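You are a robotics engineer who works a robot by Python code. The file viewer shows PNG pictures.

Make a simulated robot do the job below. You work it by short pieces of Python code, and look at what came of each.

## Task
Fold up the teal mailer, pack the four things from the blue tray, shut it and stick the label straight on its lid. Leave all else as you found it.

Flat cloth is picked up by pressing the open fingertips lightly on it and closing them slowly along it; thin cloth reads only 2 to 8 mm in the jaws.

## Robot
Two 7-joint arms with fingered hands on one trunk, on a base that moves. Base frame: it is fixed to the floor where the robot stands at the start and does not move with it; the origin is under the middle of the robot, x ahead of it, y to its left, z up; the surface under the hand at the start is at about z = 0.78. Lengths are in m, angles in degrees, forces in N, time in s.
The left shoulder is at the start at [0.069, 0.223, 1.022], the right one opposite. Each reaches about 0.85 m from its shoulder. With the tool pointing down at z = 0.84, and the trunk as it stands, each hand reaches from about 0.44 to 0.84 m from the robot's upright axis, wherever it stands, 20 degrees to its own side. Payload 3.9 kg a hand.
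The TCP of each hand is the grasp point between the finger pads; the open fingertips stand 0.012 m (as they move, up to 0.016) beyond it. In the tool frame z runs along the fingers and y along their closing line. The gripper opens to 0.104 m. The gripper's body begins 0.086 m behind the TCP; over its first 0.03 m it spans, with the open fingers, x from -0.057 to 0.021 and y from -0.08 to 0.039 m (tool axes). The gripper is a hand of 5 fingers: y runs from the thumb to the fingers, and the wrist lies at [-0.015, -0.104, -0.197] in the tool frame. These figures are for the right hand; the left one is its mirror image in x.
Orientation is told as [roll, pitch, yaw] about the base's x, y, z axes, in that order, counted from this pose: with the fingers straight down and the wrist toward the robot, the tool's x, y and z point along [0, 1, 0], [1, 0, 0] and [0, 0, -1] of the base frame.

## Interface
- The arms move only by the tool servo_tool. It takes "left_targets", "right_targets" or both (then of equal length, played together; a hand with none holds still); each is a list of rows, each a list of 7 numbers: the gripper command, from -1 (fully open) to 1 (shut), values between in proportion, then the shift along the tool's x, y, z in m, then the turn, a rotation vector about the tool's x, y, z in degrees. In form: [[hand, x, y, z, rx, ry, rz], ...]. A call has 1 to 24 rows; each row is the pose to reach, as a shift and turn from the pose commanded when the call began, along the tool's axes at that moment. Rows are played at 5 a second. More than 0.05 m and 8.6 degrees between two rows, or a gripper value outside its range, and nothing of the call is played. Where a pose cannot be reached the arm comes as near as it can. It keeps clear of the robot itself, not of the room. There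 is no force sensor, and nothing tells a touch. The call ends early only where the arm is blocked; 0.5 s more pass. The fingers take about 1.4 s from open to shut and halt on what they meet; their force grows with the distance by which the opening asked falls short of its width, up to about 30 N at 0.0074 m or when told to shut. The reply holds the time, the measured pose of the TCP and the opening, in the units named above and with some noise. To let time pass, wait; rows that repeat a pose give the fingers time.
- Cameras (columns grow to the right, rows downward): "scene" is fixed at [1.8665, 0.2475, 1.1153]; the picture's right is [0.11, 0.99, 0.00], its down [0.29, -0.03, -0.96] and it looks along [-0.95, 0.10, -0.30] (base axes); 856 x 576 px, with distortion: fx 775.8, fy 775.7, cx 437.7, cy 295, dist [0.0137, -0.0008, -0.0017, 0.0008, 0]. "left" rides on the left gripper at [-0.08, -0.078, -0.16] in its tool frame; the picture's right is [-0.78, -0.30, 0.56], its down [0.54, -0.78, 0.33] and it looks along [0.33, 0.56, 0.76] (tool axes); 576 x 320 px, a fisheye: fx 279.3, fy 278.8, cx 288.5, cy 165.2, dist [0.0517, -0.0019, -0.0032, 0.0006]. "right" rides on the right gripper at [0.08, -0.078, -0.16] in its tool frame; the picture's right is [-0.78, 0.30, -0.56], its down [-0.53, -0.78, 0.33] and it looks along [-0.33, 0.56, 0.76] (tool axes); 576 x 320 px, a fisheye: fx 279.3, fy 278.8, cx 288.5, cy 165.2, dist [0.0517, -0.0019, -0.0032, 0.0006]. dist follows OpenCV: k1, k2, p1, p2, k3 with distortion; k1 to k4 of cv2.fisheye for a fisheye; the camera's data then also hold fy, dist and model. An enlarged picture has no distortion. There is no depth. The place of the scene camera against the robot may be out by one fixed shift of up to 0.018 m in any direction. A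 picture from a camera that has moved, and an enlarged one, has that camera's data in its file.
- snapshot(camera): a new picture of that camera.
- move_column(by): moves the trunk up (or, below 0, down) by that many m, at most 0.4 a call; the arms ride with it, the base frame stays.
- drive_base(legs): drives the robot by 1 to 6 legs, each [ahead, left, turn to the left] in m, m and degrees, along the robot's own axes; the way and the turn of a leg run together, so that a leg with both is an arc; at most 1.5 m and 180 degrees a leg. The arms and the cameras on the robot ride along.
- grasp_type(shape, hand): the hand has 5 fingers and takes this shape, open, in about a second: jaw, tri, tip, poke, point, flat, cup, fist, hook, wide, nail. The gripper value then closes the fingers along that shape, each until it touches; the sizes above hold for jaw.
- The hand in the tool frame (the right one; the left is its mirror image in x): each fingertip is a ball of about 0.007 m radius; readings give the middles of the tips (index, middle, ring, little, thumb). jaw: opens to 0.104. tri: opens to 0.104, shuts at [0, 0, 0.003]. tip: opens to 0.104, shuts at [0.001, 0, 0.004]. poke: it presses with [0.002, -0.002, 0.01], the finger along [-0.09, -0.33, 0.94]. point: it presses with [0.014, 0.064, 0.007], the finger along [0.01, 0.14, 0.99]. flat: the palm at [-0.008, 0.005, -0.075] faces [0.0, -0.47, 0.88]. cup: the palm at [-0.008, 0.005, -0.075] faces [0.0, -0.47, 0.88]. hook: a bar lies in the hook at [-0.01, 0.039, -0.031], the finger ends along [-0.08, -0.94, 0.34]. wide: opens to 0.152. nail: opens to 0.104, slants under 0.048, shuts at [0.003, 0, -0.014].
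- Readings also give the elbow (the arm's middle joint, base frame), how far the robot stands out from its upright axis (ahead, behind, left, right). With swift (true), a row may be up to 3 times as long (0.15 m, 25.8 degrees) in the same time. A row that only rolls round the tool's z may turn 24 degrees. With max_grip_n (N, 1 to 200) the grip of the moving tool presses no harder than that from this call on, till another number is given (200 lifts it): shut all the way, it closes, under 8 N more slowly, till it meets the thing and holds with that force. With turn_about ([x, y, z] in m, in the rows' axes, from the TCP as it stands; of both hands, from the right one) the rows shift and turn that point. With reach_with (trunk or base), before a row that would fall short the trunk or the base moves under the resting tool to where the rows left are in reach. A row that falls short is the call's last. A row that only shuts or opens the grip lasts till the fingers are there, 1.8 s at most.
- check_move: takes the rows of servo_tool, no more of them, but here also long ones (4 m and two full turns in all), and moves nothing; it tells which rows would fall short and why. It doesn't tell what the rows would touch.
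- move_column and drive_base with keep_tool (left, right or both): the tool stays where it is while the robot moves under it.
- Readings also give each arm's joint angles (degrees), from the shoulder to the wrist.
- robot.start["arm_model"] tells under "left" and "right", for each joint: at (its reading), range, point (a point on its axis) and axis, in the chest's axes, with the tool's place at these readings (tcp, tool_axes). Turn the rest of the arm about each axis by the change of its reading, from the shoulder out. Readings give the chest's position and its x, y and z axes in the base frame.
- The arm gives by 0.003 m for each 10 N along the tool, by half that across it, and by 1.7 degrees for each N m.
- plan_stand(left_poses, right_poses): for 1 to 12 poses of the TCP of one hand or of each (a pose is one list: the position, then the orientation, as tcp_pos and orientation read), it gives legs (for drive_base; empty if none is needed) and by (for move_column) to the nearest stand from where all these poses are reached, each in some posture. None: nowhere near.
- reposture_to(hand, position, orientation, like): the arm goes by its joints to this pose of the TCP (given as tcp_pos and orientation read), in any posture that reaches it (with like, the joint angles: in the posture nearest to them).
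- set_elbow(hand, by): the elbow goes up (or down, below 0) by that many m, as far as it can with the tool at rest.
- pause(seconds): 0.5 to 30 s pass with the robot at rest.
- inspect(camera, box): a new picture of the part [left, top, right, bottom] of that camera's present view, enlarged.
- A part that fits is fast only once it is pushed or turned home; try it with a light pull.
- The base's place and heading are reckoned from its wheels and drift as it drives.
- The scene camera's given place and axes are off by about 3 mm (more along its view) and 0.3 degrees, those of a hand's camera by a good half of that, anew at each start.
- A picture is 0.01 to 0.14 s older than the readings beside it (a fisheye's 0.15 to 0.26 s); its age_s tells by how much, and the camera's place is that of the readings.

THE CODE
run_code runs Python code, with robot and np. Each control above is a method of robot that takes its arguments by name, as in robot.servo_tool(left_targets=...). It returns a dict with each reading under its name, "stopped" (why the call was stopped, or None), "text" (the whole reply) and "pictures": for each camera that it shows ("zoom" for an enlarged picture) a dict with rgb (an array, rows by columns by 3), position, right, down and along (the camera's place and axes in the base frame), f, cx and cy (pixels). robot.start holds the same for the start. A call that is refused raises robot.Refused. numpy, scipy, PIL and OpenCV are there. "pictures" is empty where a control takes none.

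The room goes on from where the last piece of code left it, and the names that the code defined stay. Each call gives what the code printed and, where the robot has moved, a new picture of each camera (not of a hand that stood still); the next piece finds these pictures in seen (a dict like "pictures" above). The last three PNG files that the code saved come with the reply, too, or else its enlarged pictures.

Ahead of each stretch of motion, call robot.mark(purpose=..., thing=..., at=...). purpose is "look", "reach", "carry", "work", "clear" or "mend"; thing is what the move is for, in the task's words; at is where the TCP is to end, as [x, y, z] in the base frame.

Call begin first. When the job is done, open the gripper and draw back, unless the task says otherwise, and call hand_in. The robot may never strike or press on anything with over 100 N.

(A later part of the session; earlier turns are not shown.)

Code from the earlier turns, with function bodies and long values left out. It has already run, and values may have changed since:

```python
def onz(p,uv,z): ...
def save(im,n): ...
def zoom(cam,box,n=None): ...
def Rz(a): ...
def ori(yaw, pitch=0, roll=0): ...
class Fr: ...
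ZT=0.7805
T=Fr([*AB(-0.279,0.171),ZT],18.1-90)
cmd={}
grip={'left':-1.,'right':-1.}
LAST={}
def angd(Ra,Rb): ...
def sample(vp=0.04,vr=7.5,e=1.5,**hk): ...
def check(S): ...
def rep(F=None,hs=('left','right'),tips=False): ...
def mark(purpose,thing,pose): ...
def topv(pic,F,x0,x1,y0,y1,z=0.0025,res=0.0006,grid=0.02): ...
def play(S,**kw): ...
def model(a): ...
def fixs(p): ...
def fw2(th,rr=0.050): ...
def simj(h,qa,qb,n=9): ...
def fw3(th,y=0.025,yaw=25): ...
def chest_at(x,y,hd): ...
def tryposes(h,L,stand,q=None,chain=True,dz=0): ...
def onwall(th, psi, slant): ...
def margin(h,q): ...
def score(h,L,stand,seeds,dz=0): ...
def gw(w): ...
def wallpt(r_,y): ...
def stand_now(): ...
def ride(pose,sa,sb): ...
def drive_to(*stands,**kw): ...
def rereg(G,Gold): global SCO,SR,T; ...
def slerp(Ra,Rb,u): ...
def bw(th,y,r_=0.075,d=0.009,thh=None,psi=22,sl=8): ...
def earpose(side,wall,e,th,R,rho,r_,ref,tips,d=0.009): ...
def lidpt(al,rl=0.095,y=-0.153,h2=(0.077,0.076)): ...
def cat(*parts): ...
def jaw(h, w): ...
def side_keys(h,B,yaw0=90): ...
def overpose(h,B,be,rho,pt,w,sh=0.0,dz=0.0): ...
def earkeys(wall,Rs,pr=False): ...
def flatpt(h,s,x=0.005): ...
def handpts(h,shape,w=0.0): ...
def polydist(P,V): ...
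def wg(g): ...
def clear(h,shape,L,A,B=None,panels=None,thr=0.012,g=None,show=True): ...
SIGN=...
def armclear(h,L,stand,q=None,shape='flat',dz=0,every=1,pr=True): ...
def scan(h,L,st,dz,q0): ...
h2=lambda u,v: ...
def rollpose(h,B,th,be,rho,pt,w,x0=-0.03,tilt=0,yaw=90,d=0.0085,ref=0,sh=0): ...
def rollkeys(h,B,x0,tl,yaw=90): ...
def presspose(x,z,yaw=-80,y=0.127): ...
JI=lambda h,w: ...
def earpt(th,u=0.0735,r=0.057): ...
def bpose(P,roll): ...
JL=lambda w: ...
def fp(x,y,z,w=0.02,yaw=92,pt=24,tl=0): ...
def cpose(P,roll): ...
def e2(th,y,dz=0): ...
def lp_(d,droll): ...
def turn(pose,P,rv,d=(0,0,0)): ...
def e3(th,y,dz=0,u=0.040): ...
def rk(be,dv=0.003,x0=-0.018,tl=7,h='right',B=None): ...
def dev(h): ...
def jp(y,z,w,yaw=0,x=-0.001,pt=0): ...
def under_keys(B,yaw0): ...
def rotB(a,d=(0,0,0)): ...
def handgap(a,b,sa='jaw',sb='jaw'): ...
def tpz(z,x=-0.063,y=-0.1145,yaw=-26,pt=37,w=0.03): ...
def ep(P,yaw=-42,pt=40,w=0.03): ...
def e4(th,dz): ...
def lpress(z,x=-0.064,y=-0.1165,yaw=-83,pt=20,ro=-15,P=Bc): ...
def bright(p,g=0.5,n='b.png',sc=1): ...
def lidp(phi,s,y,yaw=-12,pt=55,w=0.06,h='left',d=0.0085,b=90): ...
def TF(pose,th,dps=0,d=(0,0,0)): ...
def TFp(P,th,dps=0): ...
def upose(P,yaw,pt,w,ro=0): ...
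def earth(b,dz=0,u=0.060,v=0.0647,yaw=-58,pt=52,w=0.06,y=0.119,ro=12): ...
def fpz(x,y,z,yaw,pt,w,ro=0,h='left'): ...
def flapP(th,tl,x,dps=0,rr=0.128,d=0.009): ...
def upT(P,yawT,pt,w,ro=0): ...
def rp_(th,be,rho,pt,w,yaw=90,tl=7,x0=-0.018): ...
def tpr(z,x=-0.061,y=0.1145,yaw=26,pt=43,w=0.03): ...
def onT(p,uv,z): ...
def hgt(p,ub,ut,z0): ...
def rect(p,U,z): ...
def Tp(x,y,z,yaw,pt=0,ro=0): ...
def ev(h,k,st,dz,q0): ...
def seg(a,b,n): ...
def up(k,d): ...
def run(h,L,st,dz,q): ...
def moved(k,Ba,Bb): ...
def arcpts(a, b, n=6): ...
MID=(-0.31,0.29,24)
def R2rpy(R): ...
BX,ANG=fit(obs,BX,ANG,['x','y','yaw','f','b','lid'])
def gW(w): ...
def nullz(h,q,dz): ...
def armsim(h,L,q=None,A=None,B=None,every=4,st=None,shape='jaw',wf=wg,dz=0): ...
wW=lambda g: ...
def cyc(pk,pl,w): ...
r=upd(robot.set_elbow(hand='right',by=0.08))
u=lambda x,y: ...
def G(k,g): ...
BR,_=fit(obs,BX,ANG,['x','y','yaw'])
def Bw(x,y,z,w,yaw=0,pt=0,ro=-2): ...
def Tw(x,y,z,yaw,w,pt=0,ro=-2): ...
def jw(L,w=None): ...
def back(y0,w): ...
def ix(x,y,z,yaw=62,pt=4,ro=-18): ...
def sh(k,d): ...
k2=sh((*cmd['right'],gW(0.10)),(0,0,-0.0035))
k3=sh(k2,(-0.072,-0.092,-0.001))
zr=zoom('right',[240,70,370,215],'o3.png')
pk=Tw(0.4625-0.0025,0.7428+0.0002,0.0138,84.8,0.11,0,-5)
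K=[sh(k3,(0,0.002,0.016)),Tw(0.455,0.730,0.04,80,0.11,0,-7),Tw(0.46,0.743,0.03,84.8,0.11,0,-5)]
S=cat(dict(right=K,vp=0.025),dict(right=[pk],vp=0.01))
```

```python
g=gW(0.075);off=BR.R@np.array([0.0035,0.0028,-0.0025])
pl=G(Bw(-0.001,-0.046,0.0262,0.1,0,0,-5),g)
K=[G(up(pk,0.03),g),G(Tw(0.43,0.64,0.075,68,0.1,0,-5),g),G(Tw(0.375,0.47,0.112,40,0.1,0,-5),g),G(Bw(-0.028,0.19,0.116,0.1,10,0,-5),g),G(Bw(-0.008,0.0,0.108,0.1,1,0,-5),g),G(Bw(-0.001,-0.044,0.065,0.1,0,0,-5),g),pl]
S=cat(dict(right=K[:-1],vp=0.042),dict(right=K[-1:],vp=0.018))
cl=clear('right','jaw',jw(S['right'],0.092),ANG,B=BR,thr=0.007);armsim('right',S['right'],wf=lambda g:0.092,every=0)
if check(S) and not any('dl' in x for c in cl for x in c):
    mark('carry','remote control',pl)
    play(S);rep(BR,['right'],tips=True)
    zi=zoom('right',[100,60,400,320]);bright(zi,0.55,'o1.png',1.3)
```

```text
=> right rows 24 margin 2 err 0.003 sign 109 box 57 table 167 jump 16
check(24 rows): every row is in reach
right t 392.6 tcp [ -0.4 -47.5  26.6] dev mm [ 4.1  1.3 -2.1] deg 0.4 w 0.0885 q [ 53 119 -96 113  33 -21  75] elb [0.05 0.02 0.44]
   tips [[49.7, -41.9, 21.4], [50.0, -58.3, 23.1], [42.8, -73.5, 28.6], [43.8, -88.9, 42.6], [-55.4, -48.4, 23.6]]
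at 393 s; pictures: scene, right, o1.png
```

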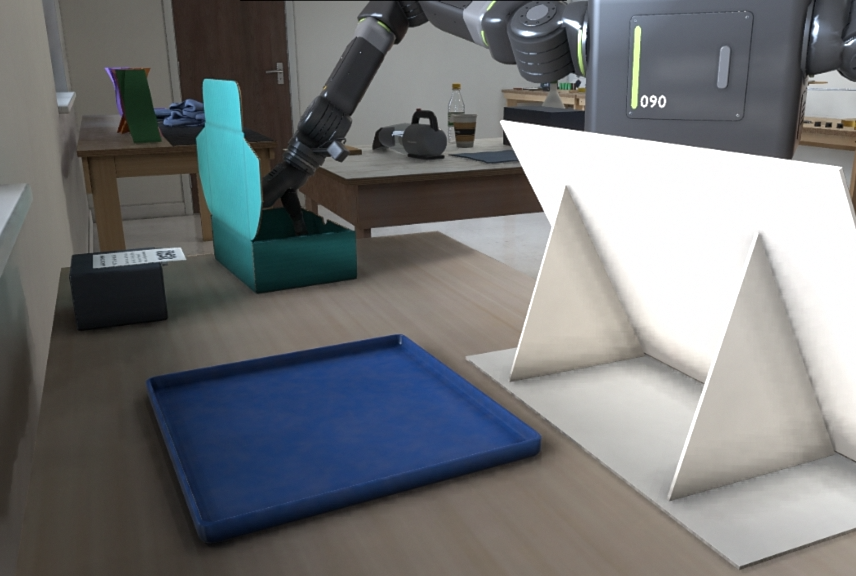

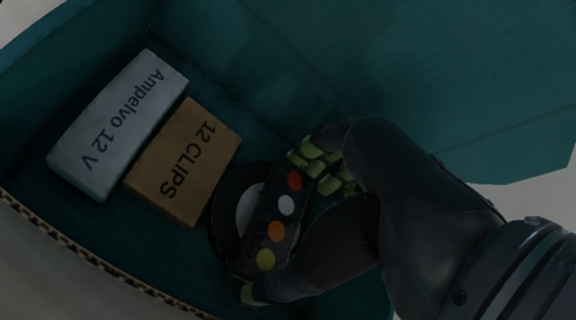

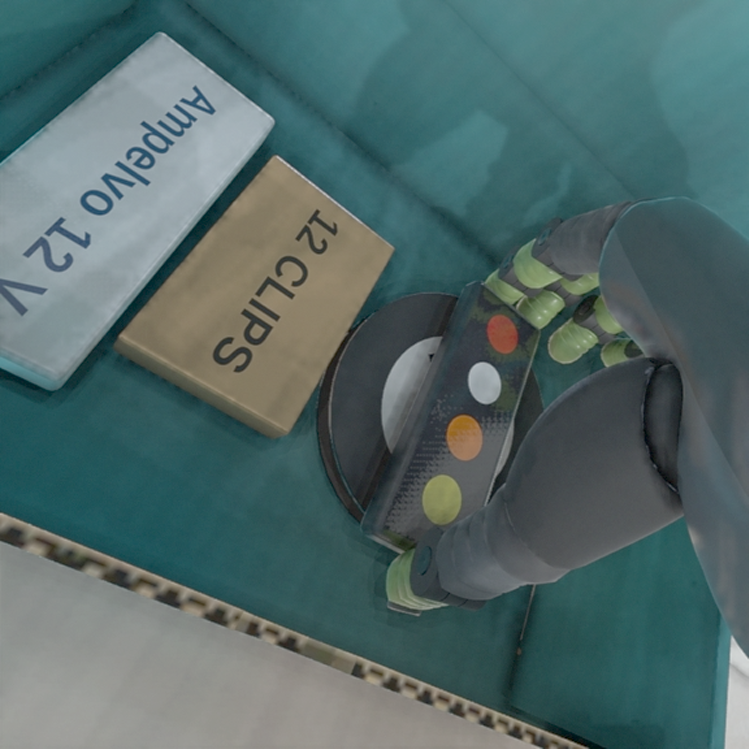

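```python
import inspect as _i
print(LAST.keys() if isinstance(LAST,dict) else type(LAST))
print(cmd.keys(), grip)
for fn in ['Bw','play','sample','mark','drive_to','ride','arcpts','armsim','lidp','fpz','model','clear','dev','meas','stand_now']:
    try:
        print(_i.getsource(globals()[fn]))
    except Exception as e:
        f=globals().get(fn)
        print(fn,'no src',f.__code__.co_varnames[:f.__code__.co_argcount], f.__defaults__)
```

```text
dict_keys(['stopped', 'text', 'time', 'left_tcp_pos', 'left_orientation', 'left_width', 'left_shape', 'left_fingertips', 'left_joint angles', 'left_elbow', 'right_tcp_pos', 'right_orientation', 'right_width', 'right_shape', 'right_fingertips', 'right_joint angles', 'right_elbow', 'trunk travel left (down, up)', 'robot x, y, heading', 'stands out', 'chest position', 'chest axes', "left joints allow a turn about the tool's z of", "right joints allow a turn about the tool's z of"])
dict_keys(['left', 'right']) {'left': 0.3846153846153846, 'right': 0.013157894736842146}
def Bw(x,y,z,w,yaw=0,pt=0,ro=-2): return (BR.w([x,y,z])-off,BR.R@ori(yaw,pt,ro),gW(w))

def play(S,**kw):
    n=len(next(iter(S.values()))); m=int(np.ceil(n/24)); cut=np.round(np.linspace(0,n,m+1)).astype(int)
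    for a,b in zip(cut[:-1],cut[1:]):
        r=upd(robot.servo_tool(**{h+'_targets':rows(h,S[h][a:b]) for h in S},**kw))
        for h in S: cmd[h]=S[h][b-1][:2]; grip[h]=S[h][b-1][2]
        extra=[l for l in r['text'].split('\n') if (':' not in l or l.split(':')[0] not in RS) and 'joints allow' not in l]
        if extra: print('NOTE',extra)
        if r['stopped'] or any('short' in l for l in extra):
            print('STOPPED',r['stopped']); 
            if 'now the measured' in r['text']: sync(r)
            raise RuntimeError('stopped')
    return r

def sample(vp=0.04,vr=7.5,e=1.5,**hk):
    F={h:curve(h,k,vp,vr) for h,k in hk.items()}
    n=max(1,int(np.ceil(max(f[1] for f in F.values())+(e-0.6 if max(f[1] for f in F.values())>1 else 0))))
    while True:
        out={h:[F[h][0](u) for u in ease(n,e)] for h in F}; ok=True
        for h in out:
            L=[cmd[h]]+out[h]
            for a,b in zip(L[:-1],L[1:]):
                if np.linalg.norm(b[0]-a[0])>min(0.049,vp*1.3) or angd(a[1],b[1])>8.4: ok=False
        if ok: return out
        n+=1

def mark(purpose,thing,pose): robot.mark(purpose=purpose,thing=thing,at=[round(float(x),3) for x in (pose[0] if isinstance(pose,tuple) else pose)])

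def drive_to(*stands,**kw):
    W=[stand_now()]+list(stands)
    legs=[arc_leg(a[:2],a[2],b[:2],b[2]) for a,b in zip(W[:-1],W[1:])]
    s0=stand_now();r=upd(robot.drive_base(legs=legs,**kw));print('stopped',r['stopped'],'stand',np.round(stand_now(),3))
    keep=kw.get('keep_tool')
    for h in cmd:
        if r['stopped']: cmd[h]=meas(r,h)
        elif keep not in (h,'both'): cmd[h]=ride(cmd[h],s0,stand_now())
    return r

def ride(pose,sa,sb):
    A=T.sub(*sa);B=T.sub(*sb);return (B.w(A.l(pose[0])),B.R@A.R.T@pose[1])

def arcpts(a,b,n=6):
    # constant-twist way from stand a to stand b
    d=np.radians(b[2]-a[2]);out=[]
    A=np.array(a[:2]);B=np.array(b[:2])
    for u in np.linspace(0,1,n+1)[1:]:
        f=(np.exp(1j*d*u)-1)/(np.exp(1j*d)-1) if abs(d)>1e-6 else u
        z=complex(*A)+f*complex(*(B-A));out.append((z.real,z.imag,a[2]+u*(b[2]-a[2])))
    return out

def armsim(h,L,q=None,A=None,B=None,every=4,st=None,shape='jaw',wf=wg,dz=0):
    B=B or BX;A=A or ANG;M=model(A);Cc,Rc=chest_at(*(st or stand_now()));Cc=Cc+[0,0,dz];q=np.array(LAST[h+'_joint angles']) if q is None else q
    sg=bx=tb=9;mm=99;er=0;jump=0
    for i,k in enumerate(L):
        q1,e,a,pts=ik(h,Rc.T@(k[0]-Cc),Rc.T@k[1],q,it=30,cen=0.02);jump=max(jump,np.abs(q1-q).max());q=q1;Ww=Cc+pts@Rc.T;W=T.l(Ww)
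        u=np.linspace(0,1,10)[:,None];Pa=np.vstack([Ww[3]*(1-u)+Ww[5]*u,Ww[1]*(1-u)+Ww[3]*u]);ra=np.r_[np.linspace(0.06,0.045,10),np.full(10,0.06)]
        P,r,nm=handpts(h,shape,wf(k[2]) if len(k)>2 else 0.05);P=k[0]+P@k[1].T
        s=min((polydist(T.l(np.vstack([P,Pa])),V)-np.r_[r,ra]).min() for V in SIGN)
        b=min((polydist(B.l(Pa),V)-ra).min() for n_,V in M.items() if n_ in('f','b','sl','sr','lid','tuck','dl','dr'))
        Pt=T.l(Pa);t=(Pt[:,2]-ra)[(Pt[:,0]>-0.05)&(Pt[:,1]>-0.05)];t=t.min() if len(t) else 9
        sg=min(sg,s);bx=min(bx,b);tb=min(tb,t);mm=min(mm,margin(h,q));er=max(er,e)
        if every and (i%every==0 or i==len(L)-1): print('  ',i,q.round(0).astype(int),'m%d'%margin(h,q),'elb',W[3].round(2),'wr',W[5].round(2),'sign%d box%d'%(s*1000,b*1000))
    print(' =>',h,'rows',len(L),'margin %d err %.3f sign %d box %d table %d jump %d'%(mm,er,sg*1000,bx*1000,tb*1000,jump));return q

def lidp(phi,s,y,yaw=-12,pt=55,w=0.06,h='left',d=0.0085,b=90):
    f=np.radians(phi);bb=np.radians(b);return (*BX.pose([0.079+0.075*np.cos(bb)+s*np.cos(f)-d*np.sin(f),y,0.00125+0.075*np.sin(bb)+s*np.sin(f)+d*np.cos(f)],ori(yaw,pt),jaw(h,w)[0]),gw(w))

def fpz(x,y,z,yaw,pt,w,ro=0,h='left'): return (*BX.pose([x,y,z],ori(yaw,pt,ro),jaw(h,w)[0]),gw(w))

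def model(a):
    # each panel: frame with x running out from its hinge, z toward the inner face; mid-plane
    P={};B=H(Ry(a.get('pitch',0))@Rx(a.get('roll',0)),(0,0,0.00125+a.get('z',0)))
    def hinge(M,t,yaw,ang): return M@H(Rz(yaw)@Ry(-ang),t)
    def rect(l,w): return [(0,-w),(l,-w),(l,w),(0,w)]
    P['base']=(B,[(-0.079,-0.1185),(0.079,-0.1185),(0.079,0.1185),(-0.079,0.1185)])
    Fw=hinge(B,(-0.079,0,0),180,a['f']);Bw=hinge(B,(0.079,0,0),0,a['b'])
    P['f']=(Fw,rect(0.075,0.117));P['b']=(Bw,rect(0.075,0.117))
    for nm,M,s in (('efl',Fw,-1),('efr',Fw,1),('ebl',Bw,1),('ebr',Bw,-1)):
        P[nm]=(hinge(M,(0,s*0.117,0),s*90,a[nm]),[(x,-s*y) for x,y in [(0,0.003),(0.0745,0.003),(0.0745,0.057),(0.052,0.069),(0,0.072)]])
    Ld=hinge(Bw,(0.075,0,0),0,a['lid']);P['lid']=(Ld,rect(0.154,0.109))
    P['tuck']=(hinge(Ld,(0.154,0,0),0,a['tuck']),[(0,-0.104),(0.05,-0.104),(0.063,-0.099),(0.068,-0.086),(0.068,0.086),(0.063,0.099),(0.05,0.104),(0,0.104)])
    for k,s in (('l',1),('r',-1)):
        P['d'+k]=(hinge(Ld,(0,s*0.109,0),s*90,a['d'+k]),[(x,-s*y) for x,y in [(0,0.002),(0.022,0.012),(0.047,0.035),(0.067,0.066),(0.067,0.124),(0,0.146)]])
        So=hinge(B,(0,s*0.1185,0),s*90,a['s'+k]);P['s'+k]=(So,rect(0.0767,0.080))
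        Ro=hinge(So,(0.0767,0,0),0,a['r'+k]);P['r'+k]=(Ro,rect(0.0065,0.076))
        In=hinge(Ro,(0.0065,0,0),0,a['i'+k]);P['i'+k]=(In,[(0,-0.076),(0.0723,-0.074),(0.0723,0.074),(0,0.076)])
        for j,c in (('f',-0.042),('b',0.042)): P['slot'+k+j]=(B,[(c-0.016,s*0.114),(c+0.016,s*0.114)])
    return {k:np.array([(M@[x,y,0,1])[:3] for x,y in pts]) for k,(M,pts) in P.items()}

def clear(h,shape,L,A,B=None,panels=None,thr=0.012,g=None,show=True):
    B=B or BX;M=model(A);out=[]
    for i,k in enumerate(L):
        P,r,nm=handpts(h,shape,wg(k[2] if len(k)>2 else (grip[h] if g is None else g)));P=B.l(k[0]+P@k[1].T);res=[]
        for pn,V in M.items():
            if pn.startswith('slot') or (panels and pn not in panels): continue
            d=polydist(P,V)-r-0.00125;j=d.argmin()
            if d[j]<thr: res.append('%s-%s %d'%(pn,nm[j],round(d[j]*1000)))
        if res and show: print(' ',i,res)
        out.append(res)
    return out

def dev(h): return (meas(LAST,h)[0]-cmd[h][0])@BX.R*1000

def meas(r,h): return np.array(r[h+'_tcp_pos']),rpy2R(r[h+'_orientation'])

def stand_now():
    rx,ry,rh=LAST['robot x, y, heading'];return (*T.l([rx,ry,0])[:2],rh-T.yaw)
at 393 s; pictures: none, as the robot has not moved
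```

```python
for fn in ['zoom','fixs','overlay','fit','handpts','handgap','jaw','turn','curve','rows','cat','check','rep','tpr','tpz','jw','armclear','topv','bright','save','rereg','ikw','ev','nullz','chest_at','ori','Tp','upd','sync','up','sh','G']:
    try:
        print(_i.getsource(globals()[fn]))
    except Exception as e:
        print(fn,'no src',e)
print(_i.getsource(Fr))
print(ANG)
r=robot.snapshot(camera='right');save(r['pictures']['right'],'r.png') if False else None
print(r['text'])
```

```text
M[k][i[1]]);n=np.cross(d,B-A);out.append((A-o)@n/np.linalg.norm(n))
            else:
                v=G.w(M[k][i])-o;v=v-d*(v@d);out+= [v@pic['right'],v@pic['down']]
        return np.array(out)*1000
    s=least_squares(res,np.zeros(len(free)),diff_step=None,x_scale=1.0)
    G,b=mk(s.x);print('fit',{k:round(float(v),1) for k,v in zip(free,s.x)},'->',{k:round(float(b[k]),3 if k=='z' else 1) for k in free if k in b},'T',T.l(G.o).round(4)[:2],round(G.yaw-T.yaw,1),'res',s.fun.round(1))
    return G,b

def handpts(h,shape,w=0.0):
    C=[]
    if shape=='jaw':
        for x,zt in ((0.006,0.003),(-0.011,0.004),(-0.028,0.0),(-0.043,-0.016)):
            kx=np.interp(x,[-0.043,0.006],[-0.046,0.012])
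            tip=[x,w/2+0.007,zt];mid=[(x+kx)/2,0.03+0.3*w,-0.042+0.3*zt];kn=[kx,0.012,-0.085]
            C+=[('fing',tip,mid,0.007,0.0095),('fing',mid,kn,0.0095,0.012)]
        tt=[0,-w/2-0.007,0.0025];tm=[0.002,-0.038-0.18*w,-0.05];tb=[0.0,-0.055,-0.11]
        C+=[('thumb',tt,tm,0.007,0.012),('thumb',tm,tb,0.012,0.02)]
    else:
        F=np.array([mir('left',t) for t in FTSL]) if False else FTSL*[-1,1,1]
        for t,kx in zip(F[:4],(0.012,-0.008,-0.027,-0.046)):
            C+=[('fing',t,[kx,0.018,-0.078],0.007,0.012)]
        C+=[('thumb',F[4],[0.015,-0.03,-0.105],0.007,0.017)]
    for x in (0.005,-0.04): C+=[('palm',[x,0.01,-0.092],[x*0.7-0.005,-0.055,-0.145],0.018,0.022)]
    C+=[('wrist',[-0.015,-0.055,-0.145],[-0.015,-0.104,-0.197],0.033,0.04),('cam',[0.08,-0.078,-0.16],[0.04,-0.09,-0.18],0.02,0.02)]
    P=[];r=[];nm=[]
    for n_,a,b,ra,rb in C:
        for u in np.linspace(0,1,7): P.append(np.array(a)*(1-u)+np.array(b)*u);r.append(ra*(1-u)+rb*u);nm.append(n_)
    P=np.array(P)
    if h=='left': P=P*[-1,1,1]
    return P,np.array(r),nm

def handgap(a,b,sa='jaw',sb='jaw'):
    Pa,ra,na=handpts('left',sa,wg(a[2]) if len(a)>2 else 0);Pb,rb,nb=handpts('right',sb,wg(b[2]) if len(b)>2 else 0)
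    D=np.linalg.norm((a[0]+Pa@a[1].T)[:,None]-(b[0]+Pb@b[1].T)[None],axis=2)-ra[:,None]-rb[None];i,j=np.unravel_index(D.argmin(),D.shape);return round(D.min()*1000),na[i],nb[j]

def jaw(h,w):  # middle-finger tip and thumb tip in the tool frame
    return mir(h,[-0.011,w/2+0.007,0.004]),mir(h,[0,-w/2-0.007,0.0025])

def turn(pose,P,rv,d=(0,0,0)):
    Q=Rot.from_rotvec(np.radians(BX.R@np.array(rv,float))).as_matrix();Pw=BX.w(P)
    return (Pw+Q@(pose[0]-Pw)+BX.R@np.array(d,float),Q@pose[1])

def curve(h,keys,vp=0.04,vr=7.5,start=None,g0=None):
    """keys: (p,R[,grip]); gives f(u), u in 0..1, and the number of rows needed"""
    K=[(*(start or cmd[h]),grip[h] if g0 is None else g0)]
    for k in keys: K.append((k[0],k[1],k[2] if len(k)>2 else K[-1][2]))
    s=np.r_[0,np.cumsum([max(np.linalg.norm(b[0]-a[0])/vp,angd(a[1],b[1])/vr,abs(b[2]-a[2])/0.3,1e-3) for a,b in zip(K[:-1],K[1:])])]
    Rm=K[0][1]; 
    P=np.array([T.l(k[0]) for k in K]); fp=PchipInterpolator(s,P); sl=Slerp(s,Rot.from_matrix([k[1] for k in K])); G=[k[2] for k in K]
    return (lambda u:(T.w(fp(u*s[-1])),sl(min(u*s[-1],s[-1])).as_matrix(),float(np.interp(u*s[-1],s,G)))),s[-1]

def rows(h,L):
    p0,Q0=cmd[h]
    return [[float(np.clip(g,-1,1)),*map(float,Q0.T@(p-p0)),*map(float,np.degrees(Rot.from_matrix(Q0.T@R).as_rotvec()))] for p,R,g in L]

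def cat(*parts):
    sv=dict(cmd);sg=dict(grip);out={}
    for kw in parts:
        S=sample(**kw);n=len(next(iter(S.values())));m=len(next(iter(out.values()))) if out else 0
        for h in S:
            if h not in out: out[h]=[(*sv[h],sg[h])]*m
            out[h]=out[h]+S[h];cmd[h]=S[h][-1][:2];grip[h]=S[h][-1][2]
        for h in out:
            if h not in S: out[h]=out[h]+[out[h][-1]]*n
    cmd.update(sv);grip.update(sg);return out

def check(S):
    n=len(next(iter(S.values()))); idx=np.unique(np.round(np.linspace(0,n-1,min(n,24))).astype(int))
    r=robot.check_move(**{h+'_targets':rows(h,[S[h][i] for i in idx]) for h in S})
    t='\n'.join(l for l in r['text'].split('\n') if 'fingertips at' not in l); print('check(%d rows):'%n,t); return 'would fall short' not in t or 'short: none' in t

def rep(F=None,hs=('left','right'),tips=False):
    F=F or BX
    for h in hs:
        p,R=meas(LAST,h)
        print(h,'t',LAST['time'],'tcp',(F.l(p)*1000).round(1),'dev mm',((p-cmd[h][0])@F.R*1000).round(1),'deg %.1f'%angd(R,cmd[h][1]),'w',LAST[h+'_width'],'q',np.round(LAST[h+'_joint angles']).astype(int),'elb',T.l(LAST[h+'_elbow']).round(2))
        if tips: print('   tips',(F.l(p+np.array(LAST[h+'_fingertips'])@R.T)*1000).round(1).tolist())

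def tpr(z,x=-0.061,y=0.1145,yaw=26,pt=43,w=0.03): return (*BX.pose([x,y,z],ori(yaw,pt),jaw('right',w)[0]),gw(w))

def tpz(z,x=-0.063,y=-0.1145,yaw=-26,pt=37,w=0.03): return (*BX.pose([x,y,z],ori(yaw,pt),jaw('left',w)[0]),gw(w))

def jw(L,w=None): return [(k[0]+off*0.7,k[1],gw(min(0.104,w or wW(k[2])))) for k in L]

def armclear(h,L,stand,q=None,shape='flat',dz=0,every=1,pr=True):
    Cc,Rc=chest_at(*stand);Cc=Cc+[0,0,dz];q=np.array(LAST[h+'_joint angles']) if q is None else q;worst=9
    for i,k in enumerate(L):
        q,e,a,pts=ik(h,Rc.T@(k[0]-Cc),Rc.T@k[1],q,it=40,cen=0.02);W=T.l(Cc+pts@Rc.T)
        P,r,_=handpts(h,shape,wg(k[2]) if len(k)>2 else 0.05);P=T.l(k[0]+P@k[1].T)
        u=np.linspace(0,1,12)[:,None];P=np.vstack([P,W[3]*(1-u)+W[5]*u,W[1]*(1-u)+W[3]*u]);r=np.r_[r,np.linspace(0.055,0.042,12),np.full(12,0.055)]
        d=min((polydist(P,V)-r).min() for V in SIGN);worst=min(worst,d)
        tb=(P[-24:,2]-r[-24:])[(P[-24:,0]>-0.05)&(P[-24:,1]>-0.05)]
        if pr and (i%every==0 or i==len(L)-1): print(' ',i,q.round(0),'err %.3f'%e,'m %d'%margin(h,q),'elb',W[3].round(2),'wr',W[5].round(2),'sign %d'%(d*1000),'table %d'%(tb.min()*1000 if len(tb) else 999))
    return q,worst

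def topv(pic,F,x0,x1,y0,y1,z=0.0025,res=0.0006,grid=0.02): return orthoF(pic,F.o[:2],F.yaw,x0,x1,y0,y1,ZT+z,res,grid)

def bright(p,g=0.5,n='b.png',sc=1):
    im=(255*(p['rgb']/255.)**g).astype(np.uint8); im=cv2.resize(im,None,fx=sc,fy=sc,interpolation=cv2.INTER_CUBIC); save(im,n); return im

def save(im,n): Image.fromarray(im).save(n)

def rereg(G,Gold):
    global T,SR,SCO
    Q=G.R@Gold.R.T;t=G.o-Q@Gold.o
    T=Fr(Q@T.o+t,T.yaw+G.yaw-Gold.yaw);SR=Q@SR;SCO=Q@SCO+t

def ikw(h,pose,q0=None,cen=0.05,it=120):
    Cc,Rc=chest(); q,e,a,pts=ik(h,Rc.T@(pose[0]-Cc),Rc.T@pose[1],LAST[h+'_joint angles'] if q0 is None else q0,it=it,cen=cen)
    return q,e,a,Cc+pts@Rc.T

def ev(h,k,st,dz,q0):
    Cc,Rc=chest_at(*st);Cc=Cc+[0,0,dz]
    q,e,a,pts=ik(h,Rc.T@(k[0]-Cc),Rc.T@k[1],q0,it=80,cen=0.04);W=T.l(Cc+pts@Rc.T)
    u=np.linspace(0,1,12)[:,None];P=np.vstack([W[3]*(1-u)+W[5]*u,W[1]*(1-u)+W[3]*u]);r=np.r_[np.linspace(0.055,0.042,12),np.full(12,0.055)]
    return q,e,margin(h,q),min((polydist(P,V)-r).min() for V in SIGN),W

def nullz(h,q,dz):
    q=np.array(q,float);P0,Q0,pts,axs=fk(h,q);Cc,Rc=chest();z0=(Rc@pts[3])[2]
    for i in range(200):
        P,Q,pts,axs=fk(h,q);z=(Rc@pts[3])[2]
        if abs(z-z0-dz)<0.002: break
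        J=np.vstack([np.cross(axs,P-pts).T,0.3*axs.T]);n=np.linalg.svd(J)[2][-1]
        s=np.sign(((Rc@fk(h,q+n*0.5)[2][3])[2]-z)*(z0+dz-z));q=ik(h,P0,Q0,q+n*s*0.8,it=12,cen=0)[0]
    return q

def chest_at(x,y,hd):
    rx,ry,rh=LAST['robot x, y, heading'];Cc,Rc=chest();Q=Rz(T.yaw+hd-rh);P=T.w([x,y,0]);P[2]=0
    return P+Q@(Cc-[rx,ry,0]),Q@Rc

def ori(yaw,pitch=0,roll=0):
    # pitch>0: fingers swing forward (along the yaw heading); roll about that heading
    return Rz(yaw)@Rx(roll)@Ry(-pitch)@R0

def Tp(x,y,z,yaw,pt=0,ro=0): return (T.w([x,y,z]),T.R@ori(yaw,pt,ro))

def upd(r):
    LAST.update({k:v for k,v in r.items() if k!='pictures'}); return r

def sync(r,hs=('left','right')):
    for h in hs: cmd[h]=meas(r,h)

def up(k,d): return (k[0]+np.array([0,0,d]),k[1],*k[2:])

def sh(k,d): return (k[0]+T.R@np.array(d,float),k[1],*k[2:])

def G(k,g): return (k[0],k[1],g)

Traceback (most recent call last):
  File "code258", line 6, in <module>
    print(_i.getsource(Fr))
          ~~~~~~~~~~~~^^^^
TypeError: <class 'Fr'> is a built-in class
at 393 s; pictures: none, as the robot has not moved
```

```python
print(ANG)
r=robot.snapshot(camera='right');pr=r['pictures']['right'];bright(pr,0.7,'r.png',2)
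print(r['text'])
r=robot.snapshot(camera='scene');save(r['pictures']['scene']['rgb'],'s.png')
```

```text
{'f': np.float64(90.29827027530267), 'b': np.float64(89.08349143350362), 'lid': np.float64(1.5051517124827203), 'tuck': 0, 'efl': 90, 'efr': 90, 'ebl': 90, 'ebr': 90, 'sl': 90, 'sr': 90, 'rl': 88, 'rr': 90, 'il': 92, 'ir': 90, 'dl': 0, 'dr': 2, 'roll': 0, 'z': 0}
taken
at 393 s; pictures: r.png, s.png
```

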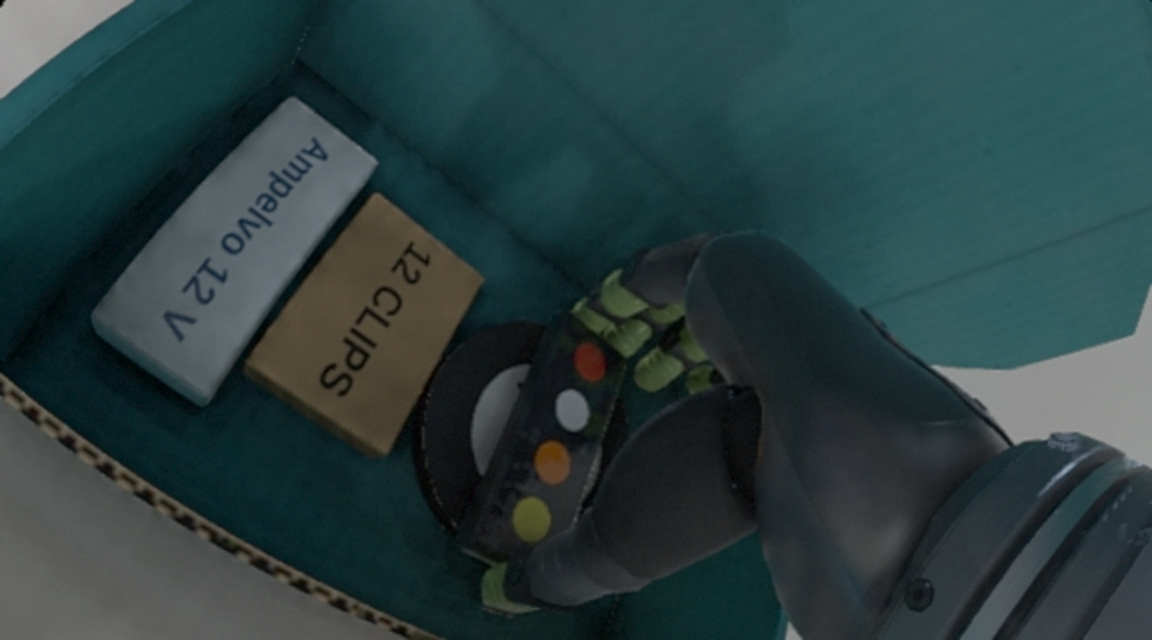

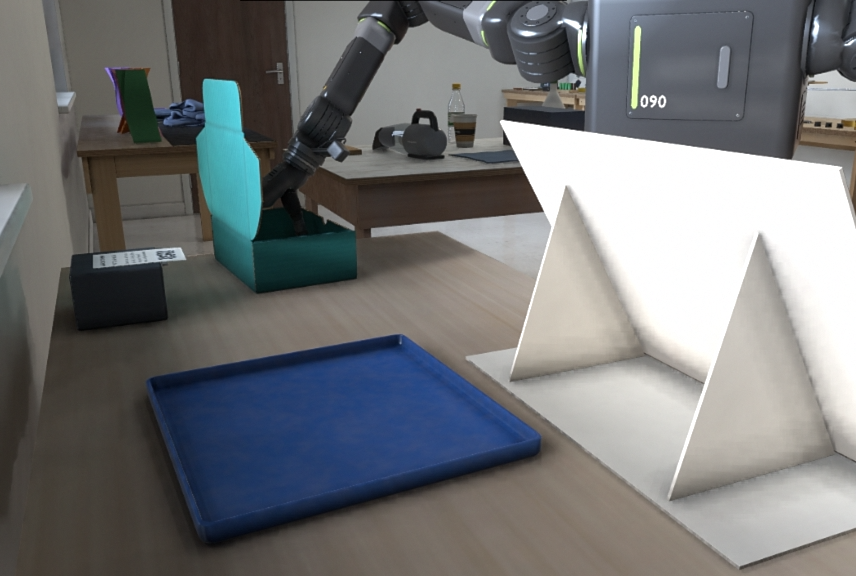

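```python
SG={'left':1,'right':-1}
def hs(h,eta,dl,ro=0):
    # handshake pose: fingers outside, heading eta toward the box's middle, dipping by dl
    s=SG[h];a=np.radians(-s*eta);d=np.radians(dl)
    z=np.array([np.cos(d)*np.cos(a),np.cos(d)*np.sin(a),-np.sin(d)]);y=s*np.array([-np.sin(a),np.cos(a),0])
    return np.c_[np.cross(y,z),y,z]@Rz(s*ro)
def flp(h,e,phi,d,s,n=0):
    # point on the lid flap (n: toward its outer face), box frame
    e=np.radians(e);f=np.radians(phi);u=np.array([-np.cos(e),0,np.sin(e)]);v=np.array([-np.sin(e),0,-np.cos(e)]);y=np.array([0,SG[h],0.])
    return np.array([0.079,0,0.0762])+s*u+0.109*y+d*(np.cos(f)*y+np.sin(f)*v)+n*(np.sin(f)*y-np.cos(f)*v)
def fk_(h,e,phi,d,s,eta,dl,w,n=0,ro=0): return (*BX.pose(flp(h,e,phi,d,s,n),hs(h,eta,dl,ro),np.array([0,0,0.003])),gw(w))
def AA(e,phi,t=0): return dict(ANG,b=90,lid=90-e,dl=phi,dr=phi,tuck=t)
KEY=[(90,0,0.10,0.12,60,35,0.04),(90,0,0.04,0.12,62,35,0.003),(90,45,0.04,0.12,45,38,0.003),(90,96,0.04,0.12,22,40,0.004),(65,96,0.04,0.12,22,33,0.008),(40,96,0.04,0.12,22,25,0.008)]
for k in KEY:
    print(k,handgap(fk_('left',*k),fk_('right',*k)));clear('left','jaw',[fk_('left',*k)],AA(k[0],k[1]),thr=0.015)
q0={'left':np.array(LAST['left_joint angles']),'right':np.array([39,51,-14,110,-25,-12,-21.])}
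print(LAST['left_joint angles'],LAST['right_joint angles'])
for st in [(-0.27,0.17,0),(-0.32,0.17,0),(-0.30,0.15,4)]:
  for dz in (0,):
    print(st,dz)
    for h in ('left','right'):
        q=q0[h]
        for k in KEY:
            q,e,m,sg,W=ev(h,fk_(h,*k),st,dz,q);print('  ',h,q.round(0).astype(int),'e%.3f m%d sign%d'%(e,m,sg*1000),'elb',W[3].round(2),'wr',W[5].round(2))
```

```text
(90, 0, 0.1, 0.12, 60, 35, 0.04) (378, 'thumb', 'thumb')
(90, 0, 0.04, 0.12, 62, 35, 0.003) (277, 'thumb', 'thumb')
  0 ['dl-fing -8']
(90, 45, 0.04, 0.12, 45, 38, 0.003) (236, 'cam', 'cam')
  0 ['dl-fing 0']
(90, 96, 0.04, 0.12, 22, 40, 0.004) (59, 'wrist', 'wrist')
  0 ['dl-fing -2']
(65, 96, 0.04, 0.12, 22, 33, 0.008) (69, 'wrist', 'wrist')
  0 ['dl-fing 0']
(40, 96, 0.04, 0.12, 22, 25, 0.008) (77, 'wrist', 'wrist')
  0 ['f-fing 14', 'efl-fing 14', 'dl-fing 0', 'sl-fing 9', 'rl-fing 9', 'il-fing 13']
[-39.1, 51.2, 13.3, 137.7, 24.9, -12.3, 21.0] [53.2, 119.2, -96.0, 113.1, 33.2, -20.8, 75.3]
(-0.27, 0.17, 0) 0
   left [ 43  19  -8  93  26 -66  67] e0.000 m42 sign131 elb [-0.03  0.5   0.12] wr [0.21 0.46 0.3 ]
   left [ 45  14 -13  91  21 -66  71] e0.000 m37 sign158 elb [-0.02  0.47  0.13] wr [0.22 0.4  0.3 ]
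   left [ 43   8 -18 101  -4 -79  88] e0.000 m30 sign191 elb [-0.02  0.43  0.11] wr [0.18 0.33 0.31]
   left [ 47  -5 -26  92 -32 -94 106] e0.000 m17 sign259 elb [-0.01  0.35  0.13] wr [0.19 0.22 0.31]
   left [ 35  -3 -31 104 -38 -91 112] e0.000 m19 sign257 elb [-0.06  0.36  0.08] wr [0.13 0.21 0.26]
   left [ 23   0 -34 107 -46 -80 124] e0.000 m22 sign262 elb [-0.12  0.38  0.05] wr [0.09 0.21 0.19]
   right [ 55   2  16  71  26 -71  29] e0.000 m24 sign668 elb [ 0.02 -0.07  0.16] wr [ 0.28 -0.15  0.3 ]
   right [ 54  -2  11  74  24 -70  34] e0.000 m21 sign645 elb [ 0.02 -0.05  0.15] wr [ 0.28 -0.1   0.3 ]
   right [ 45  -6   3  91   2 -72  56] e0.000 m16 sign618 elb [-0.01 -0.02  0.12] wr [ 0.23 -0.03  0.31]
   right [ 44 -15  -8  92 -32 -78  82] e0.000 m7 sign526 elb [-0.03  0.03  0.12] wr [0.2  0.08 0.31]
   right [ 30 -11 -13 105 -30 -73  89] e0.000 m12 sign538 elb [-0.08  0.01  0.07] wr [0.14 0.07 0.26]
   right [ 18  -6 -16 110 -32 -60 100] e0.000 m16 sign547 elb [-0.15 -0.01  0.04] wr [0.1  0.06 0.19]
(-0.32, 0.17, 0) 0
   left [ 51  17 -10  79  27 -60  64] e0.000 m40 sign140 elb [-0.05  0.48  0.15] wr [0.21 0.46 0.3 ]
   left [ 53  12 -14  77  23 -59  67] e0.000 m35 sign177 elb [-0.04  0.46  0.15] wr [0.22 0.4  0.3 ]
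   left [ 49   6 -18  87  -4 -73  88] e0.000 m29 sign215 elb [-0.05  0.42  0.14] wr [0.18 0.33 0.31]
   left [ 53  -6 -25  79 -31 -88 109] e0.000 m16 sign278 elb [-0.04  0.35  0.15] wr [0.19 0.22 0.31]
   left [ 41  -4 -29  93 -36 -85 115] e0.000 m19 sign274 elb [-0.08  0.36  0.1 ] wr [0.13 0.21 0.26]
   left [ 30  -1 -32  97 -44 -76 126] e0.000 m21 sign279 elb [-0.14  0.37  0.06] wr [0.09 0.21 0.19]
   right [ 65   4  15  51  27 -61  25] e0.000 m26 sign684 elb [ 0.   -0.08  0.21] wr [ 0.28 -0.15  0.3 ]
   right [ 63  -1  11  55  25 -61  30] e0.000 m22 sign657 elb [-0.   -0.05  0.2 ] wr [ 0.28 -0.1   0.3 ]
   right [ 53  -6   4  76   2 -65  55] e0.000 m16 sign625 elb [-0.03 -0.02  0.15] wr [ 0.23 -0.03  0.31]
   right [ 51 -15  -5  78 -32 -71  85] e0.000 m7 sign526 elb [-0.05  0.03  0.15] wr [0.2  0.08 0.31]
   right [ 37 -12 -10  93 -30 -68  90] e0.000 m11 sign538 elb [-0.1   0.01  0.09] wr [0.14 0.07 0.26]
   right [ 25  -8 -13  99 -31 -56 100] e0.000 m15 sign547 elb [-0.16 -0.01  0.06] wr [0.1  0.06 0.19]
(-0.3, 0.15, 4) 0
   left [ 51  17 -13  79  29 -60  63] e0.000 m39 sign141 elb [-0.05  0.48  0.15] wr [0.21 0.46 0.3 ]
   left [ 53  12 -16  78  25 -59  66] e0.000 m34 sign180 elb [-0.04  0.45  0.15] wr [0.22 0.4  0.3 ]
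   left [ 49   6 -21  89  -1 -73  87] e0.000 m28 sign217 elb [-0.05  0.42  0.13] wr [0.18 0.33 0.31]
   left [ 52  -7 -27  82 -28 -88 108] e0.000 m16 sign278 elb [-0.03  0.34  0.15] wr [0.19 0.22 0.31]
   left [ 40  -4 -31  96 -34 -86 114] e0.000 m19 sign275 elb [-0.08  0.36  0.1 ] wr [0.13 0.21 0.26]
   left [ 28  -1 -35 100 -42 -76 125] e0.000 m22 sign282 elb [-0.14  0.37  0.06] wr [0.09 0.21 0.19]
   right [ 58   3  19  67  23 -68  29] e0.000 m25 sign674 elb [ 0.02 -0.08  0.17] wr [ 0.28 -0.15  0.3 ]
   right [ 56  -1  14  70  21 -67  33] e0.000 m21 sign650 elb [ 0.01 -0.05  0.16] wr [ 0.28 -0.1   0.3 ]
   right [ 48  -7   7  87  -2 -70  55] e0.000 m16 sign620 elb [-0.02 -0.02  0.13] wr [ 0.23 -0.03  0.31]
   right [ 47 -16  -4  87 -35 -75  83] e0.000 m7 sign526 elb [-0.04  0.03  0.13] wr [0.2  0.08 0.31]
   right [ 33 -12  -9 101 -33 -71  89] e0.000 m10 sign538 elb [-0.09  0.01  0.08] wr [0.14 0.07 0.26]
   right [ 20  -8 -13 105 -35 -59 101] e0.000 m15 sign547 elb [-0.15 -0.02  0.05] wr [0.1  0.06 0.19]
at 393 s; pictures: none, as the robot has not moved
```

```python
print(stand_now(),MID, BR.l(pl[0]),R2rpy(BR.R.T@pl[1]) if False else '')
print(R2rpy(pl[1]),BR.yaw,T.yaw, LAST['right_orientation'])
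y0=-0.0475
hov=(BR.w([-0.055,-0.06,0.15]),BR.R@ori(5,18,0),gW(0.104))
Lf=cat(dict(right=[Bw(-0.0004,y0,0.0258,0.075)]),dict(right=[Bw(-0.0004,y0,0.0258,0.104)]),dict(right=[Bw(-0.002,y0,0.06,0.104),Bw(-0.010,y0,0.105,0.104,1,3,-1),hov]))
print(BR.l(Bw(-0.0004,y0,0.0258,0.075)[0]),BR.l(pl[0]),angd(pl[1],Bw(0,0,0,0.1)[1]))
clear('right','jaw',jw(Lf['right']),ANG,B=BR,thr=0.012)
check(Lf)
q=armsim('right',Lf['right'],B=BR,wf=lambda g:0.1)
END=(-0.285,0.16,2.0)
path=arcpts(stand_now(),MID,5)+arcpts(MID,END,5)
s0=stand_now()
for st in path:
    q,e,m,sg,W=ev('right',hov,st,0,q)
    kl=ride(cmd['left'],s0,st);ql,el,ml,sgl,Wl=ev('left',kl,st,0,np.array(LAST['left_joint angles']))
    P,r,nm=handpts('left','jaw',0.03);P=T.l(kl[0]+P@kl[1].T);sh_=min((polydist(P,V)-r).min() for V in SIGN)
    leg=np.hypot(max(0.03-st[0],0),st[1]-0.075)
    print(np.round(st,3),q.round(0).astype(int),'e%.3f m%d'%(e,m),'elb',W[3].round(2),'| left sign',round(sgl*1000),round(sh_*1000),T.l(kl[0]).round(2),'leg %.3f'%leg)
```

```text
(np.float64(-0.21568533346376823), np.float64(0.46643404169212466), np.float64(39.55261217002135)) (-0.31, 0.29, 24) [-0.0045 -0.0488  0.0287] 
[-5.000000000000001, 0.0, -65.58163393579345] -65.58163393579343 -72.35261217002135 [-4.9, 0.1, -65.2]
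[-0.0039 -0.0503  0.0283] [-0.0045 -0.0488  0.0287] 3.0000000000000004
  0 ['rr-fing 10', 'ir-fing 10']
  1 ['f-thumb 11', 'rr-fing 10', 'ir-fing 10']
  2 ['f-thumb 8', 'b-fing 12', 'lid-fing 12', 'rr-fing 10', 'ir-fing 10']
  3 ['f-thumb 7', 'b-fing 10', 'lid-fing 10', 'rr-fing 10', 'ir-fing 10']
  4 ['f-thumb 8', 'b-fing 11', 'lid-fing 10', 'rr-fing 12', 'ir-fing 12']
  5 ['f-thumb 7']
check(9 rows): every row is in reach
   0 [ 53 120 -97 112  35 -17  76] m26 elb [0.05 0.01 0.45] wr [0.24 0.09 0.23] sign362 box107
   4 [ 48 123 -92 114  38 -15  75] m24 elb [0.05 0.02 0.47] wr [0.24 0.09 0.24] sign362 box126
   8 [ 55 145 -99 126 -68  -9 170] m2 elb [-0.08  0.02  0.51] wr [0.14 0.05 0.3 ] sign362 box216
 => right rows 9 margin 2 err 0.005 sign 362 box 107 table 180 jump 101
[-0.231  0.429 36.442] [ 40 138 -88 129 -47 -18 157] e0.000 m8 elb [-0.05 -0.01  0.54] | left sign 338 142 [-0.09  0.84  0.08] leg 0.440
[-0.248  0.393 33.332] [ 27 133 -72 131 -29 -24 146] e0.000 m12 elb [-0.02 -0.04  0.54] | left sign 335 137 [-0.08  0.8   0.08] leg 0.422
[-0.267  0.357 30.221] [ 14 128 -53 130 -12 -28 136] e0.000 m13 elb [-0.01 -0.07  0.54] | left sign 333 135 [-0.08  0.75  0.08] leg 0.410
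[-0.287  0.323 27.111] [ -1 125 -31 127   3 -31 126] e0.000 m16 elb [-0.01 -0.1   0.53] | left sign 332 134 [-0.08  0.71  0.08] leg 0.403
[-0.31  0.29 24.  ] [-18 124  -9 122  14 -34 119] e0.000 m21 elb [-0.   -0.12  0.51] | left sign 334 135 [-0.08  0.66  0.08] leg 0.402
[-0.301  0.265 19.6  ] [-31 127   8 121  20 -38 115] e0.000 m19 elb [ 0.01 -0.14  0.5 ] | left sign 300 103 [-0.05  0.62  0.08] leg 0.382
[-0.294  0.239 15.2  ] [-41 133  21 119  24 -41 114] e0.000 m13 elb [ 0.02 -0.15  0.5 ] | left sign 269 86 [-0.01  0.57  0.08] leg 0.363
[-0.289  0.213 10.8  ] [-49 140  31 116  28 -44 113] e0.000 m6 elb [ 0.03 -0.16  0.49] | left sign 244 95 [0.02 0.53 0.08] leg 0.348
[-0.286  0.187  6.4  ] [-58 145  45 112  33 -48 105] e0.000 m2 elb [ 0.04 -0.18  0.47] | left sign 227 130 [0.04 0.48 0.08] leg 0.335
[-0.285  0.16   2.   ] [-64 145  55 110  35 -48  97] e0.026 m2 elb [ 0.02 -0.23  0.44] | left sign 221 170 [0.07 0.42 0.08] leg 0.326
at 393 s; pictures: scene
```

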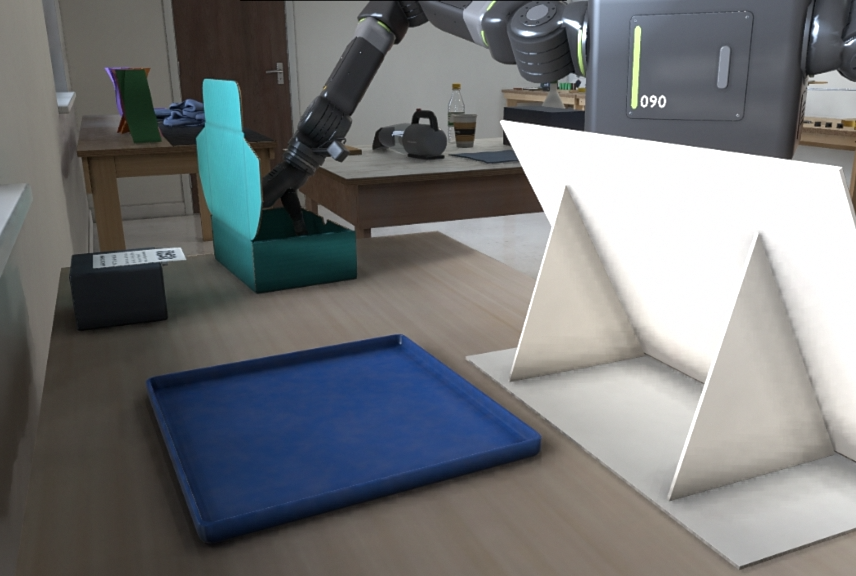

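```python
ps=robot.snapshot(camera='scene')['pictures']['scene'];psf=fixs(ps)
for uv in [(358,181),(308,160),(78,152),(250,147),(438,232)]: print(uv,T.l(onz(psf,uv,ZT)).round(2))
Rl=pl[1]
def PL(dx,dy,dz,w,R=None): return (pl[0]+BR.R@np.array([dx,dy,dz]),Rl if R is None else R,gW(w))
for nm,hov in (('straight',PL(-0.02,0,0.095,0.104)),('back',PL(-0.035,0,0.095,0.104,BR.R@ori(0,0,-5)))):
    Lf=cat(dict(right=[PL(0,0,-0.0008,0.075)]),dict(right=[PL(0,0,-0.0008,0.104)]),dict(right=[PL(-0.001,0,0.035,0.104),PL(-0.006,0,0.07,0.104),hov]))
    print(nm);clear('right','jaw',jw(Lf['right']),ANG,B=BR,thr=0.006)
    q1=armsim('right',Lf['right'],B=BR,wf=lambda g:0.1,every=3)
    for dzz in (0,-0.1,-0.18,-0.25):
        q=nullz('right',q1,dzz);print(' elbow',dzz,q.round(0))
        for i,st in enumerate(path):
            q,e,m,sg,W=ev('right',hov,st,0,q)
            if i%3==0: print('   ',np.round(st,2),q.round(0).astype(int),'e%.3f m%d'%(e,m),'elb',W[3].round(2))
```

```text
(358, 181) [-0.05 -0.67  0.  ]
(308, 160) [-0.03 -1.16  0.  ]
(78, 152) [ 0.67 -1.68  0.  ]
(250, 147) [ 0.08 -1.61  0.  ]
(438, 232) [0.   0.02 0.  ]
straight
   0 [ 54 120 -97 114  32 -22  76] m27 elb [0.05 0.01 0.44] wr [0.24 0.1  0.23] sign362 box107
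   3 [ 53 120 -96 114  32 -21  77] m27 elb [0.05 0.01 0.44] wr [0.24 0.1  0.23] sign362 box107
   6 [ 37 133 -80 120  49 -15  69] m14 elb [0.03 0.04 0.53] wr [0.23 0.1  0.31] sign362 box153
   7 [ 35 136 -80 122  51 -13  69] m11 elb [0.02 0.05 0.54] wr [0.22 0.1  0.32] sign362 box163
 => right rows 8 margin 11 err 0.000 sign 362 box 107 table 180 jump 7
 elbow 0 [ 35. 136. -80. 122.  51. -13.  69.]
    [-0.23  0.43 36.44] [ 32 129 -67 123  54 -23  69] e0.000 m18 elb [ 0.02 -0.    0.52]
    [-0.29  0.32 27.11] [ 21  73 -11 113  48 -79  44] e0.000 m31 elb [ 0.03 -0.12  0.26]
    [-0.29  0.24 15.2 ] [ 55  41 -39 100  33 -91  39] e0.000 m23 elb [ 0.05 -0.11  0.2 ]
    [-0.28  0.16  2.  ] [ 68  15 -54  83  29 -89  41] e0.000 m26 elb [ 0.04 -0.12  0.22]
 elbow -0.1 [ 68. 134. -88. 122.  68. -35.  38.]
    [-0.23  0.43 36.44] [ 68 123 -83 123  62 -43  47] e0.000 m21 elb [-0.02 -0.05  0.42]
    [-0.29  0.32 27.11] [ 68  85 -68 113  54 -68  54] e0.000 m31 elb [ 0.03 -0.13  0.34]
    [-0.29  0.24 15.2 ] [ 75  51 -69 100  47 -79  54] e0.000 m35 elb [ 0.06 -0.15  0.29]
    [-0.28  0.16  2.  ] [ 81  21 -75  83  44 -80  54] e0.000 m35 elb [ 0.06 -0.15  0.28]
 elbow -0.18 [ 91. 134. -95. 122.  67. -51.  28.]
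    [-0.23  0.43 36.44] [ 90 123 -94 123  61 -55  39] e0.000 m21 elb [-0.03 -0.06  0.36]
    [-0.29  0.32 27.11] [ 88  85 -89 113  55 -66  55] e0.000 m31 elb [ 0.03 -0.13  0.35]
    [-0.29  0.24 15.2 ] [ 88  53 -87 100  52 -73  60] e0.000 m42 elb [ 0.06 -0.16  0.33]
    [-0.28  0.16  2.  ] [ 88  22 -87  83  51 -74  59] e0.000 m40 elb [ 0.06 -0.16  0.32]
 elbow -0.25 [108. 135. -99. 122.  64. -63.  21.]
    [-0.23  0.43 36.44] [ 108  124 -102  123   60  -64   33] e0.000 m20 elb [-0.04 -0.06  0.31]
    [-0.29  0.32 27.11] [ 102   85 -104  113   55  -65   56] e0.000 m31 elb [ 0.03 -0.13  0.35]
    [-0.29  0.24 15.2 ] [ 96  53 -98 100  55 -69  63] e0.000 m43 elb [ 0.06 -0.16  0.35]
    [-0.28  0.16  2.  ] [ 93  22 -94  83  55 -71  62] e0.000 m44 elb [ 0.07 -0.16  0.34]
back
   0 [ 54 120 -97 114  32 -22  76] m27 elb [0.05 0.01 0.44] wr [0.24 0.1  0.23] sign362 box107
   3 [ 53 120 -96 114  32 -21  77] m27 elb [0.05 0.01 0.44] wr [0.24 0.1  0.23] sign362 box107
   6 [ 37 134 -81 121  49 -15  69] m12 elb [0.02 0.04 0.53] wr [0.22 0.1  0.31] sign362 box160
   7 [ 38 138 -82 124  49 -13  69] m9 elb [0.   0.05 0.54] wr [0.21 0.1  0.32] sign362 box178
 => right rows 8 margin 9 err 0.000 sign 362 box 107 table 180 jump 8
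 elbow 0 [ 38. 138. -82. 124.  49. -13.  69.]
    [-0.23  0.43 36.44] [ 35 130 -70 126  52 -24  70] e0.000 m16 elb [ 0.   -0.01  0.52]
    [-0.29  0.32 27.11] [ 22  82 -18 116  51 -73  51] e0.000 m27 elb [ 0.02 -0.14  0.31]
    [-0.29  0.24 15.2 ] [ 54  43 -39 104  34 -92  42] e0.000 m22 elb [ 0.04 -0.12  0.2 ]
    [-0.28  0.16  2.  ] [ 67  17 -55  87  29 -90  44] e0.000 m24 elb [ 0.04 -0.13  0.22]
 elbow -0.1 [ 70. 136. -90. 124.  67. -35.  37.]
    [-0.23  0.43 36.44] [ 70 125 -85 126  61 -44  47] e0.000 m18 elb [-0.03 -0.05  0.42]
    [-0.29  0.32 27.11] [ 70  87 -70 116  54 -67  56] e0.000 m27 elb [ 0.02 -0.14  0.34]
    [-0.29  0.24 15.2 ] [ 76  53 -71 104  47 -80  56] e0.000 m35 elb [ 0.05 -0.16  0.29]
    [-0.28  0.16  2.  ] [ 81  23 -77  87  44 -81  56] e0.000 m34 elb [ 0.06 -0.16  0.29]
 elbow -0.18 [ 91. 137. -95. 124.  67. -50.  28.]
    [-0.23  0.43 36.44] [ 90 125 -94 126  61 -55  39] e0.000 m18 elb [-0.05 -0.06  0.36]
    [-0.29  0.32 27.11] [ 88  87 -90 116  54 -67  56] e0.000 m27 elb [ 0.02 -0.14  0.35]
    [-0.29  0.24 15.2 ] [ 88  54 -87 104  51 -74  61] e0.000 m40 elb [ 0.06 -0.16  0.33]
    [-0.28  0.16  2.  ] [ 88  23 -87  87  50 -76  61] e0.000 m39 elb [ 0.06 -0.17  0.32]
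 elbow -0.25 [107. 138. -99. 124.  65. -63.  21.]
    [-0.23  0.43 36.44] [ 107  127 -102  126   60  -64   33] e0.000 m18 elb [-0.05 -0.06  0.31]
    [-0.29  0.32 27.11] [ 102   87 -104  116   54  -66   57] e0.000 m27 elb [ 0.02 -0.14  0.35]
    [-0.29  0.24 15.2 ] [ 96  54 -98 104  54 -70  65] e0.000 m40 elb [ 0.06 -0.16  0.35]
    [-0.28  0.16  2.  ] [ 93  23 -94  87  54 -72  64] e0.000 m42 elb [ 0.06 -0.17  0.34]
at 393 s; pictures: none, as the robot has not moved
```

```python
hov=PL(-0.035,0,0.095,0.09,BR.R@ori(0,0,-5))
mark('carry','remote',PL(0,0,-0.0008,0.075))
play({'right':[PL(0,0,-0.0008,0.075)]})
mark('clear','remote',hov)
Lf=cat(dict(right=[PL(0,0,-0.0008,0.104)]),dict(right=[PL(-0.001,0,0.035,0.104),PL(-0.006,0,0.07,0.104),hov],vp=0.03))
r=play(Lf,max_grip_n=200);rep(BR,('right',))
```

```text
right t 395.7 tcp [-36.1 -48.5 122. ] dev mm [ 3.4  0.3 -1.7] deg 0.4 w 0.0925 q [ 37 137 -82 123  49 -13  68] elb [0.01 0.05 0.54]
at 396 s; pictures: scene, right
```

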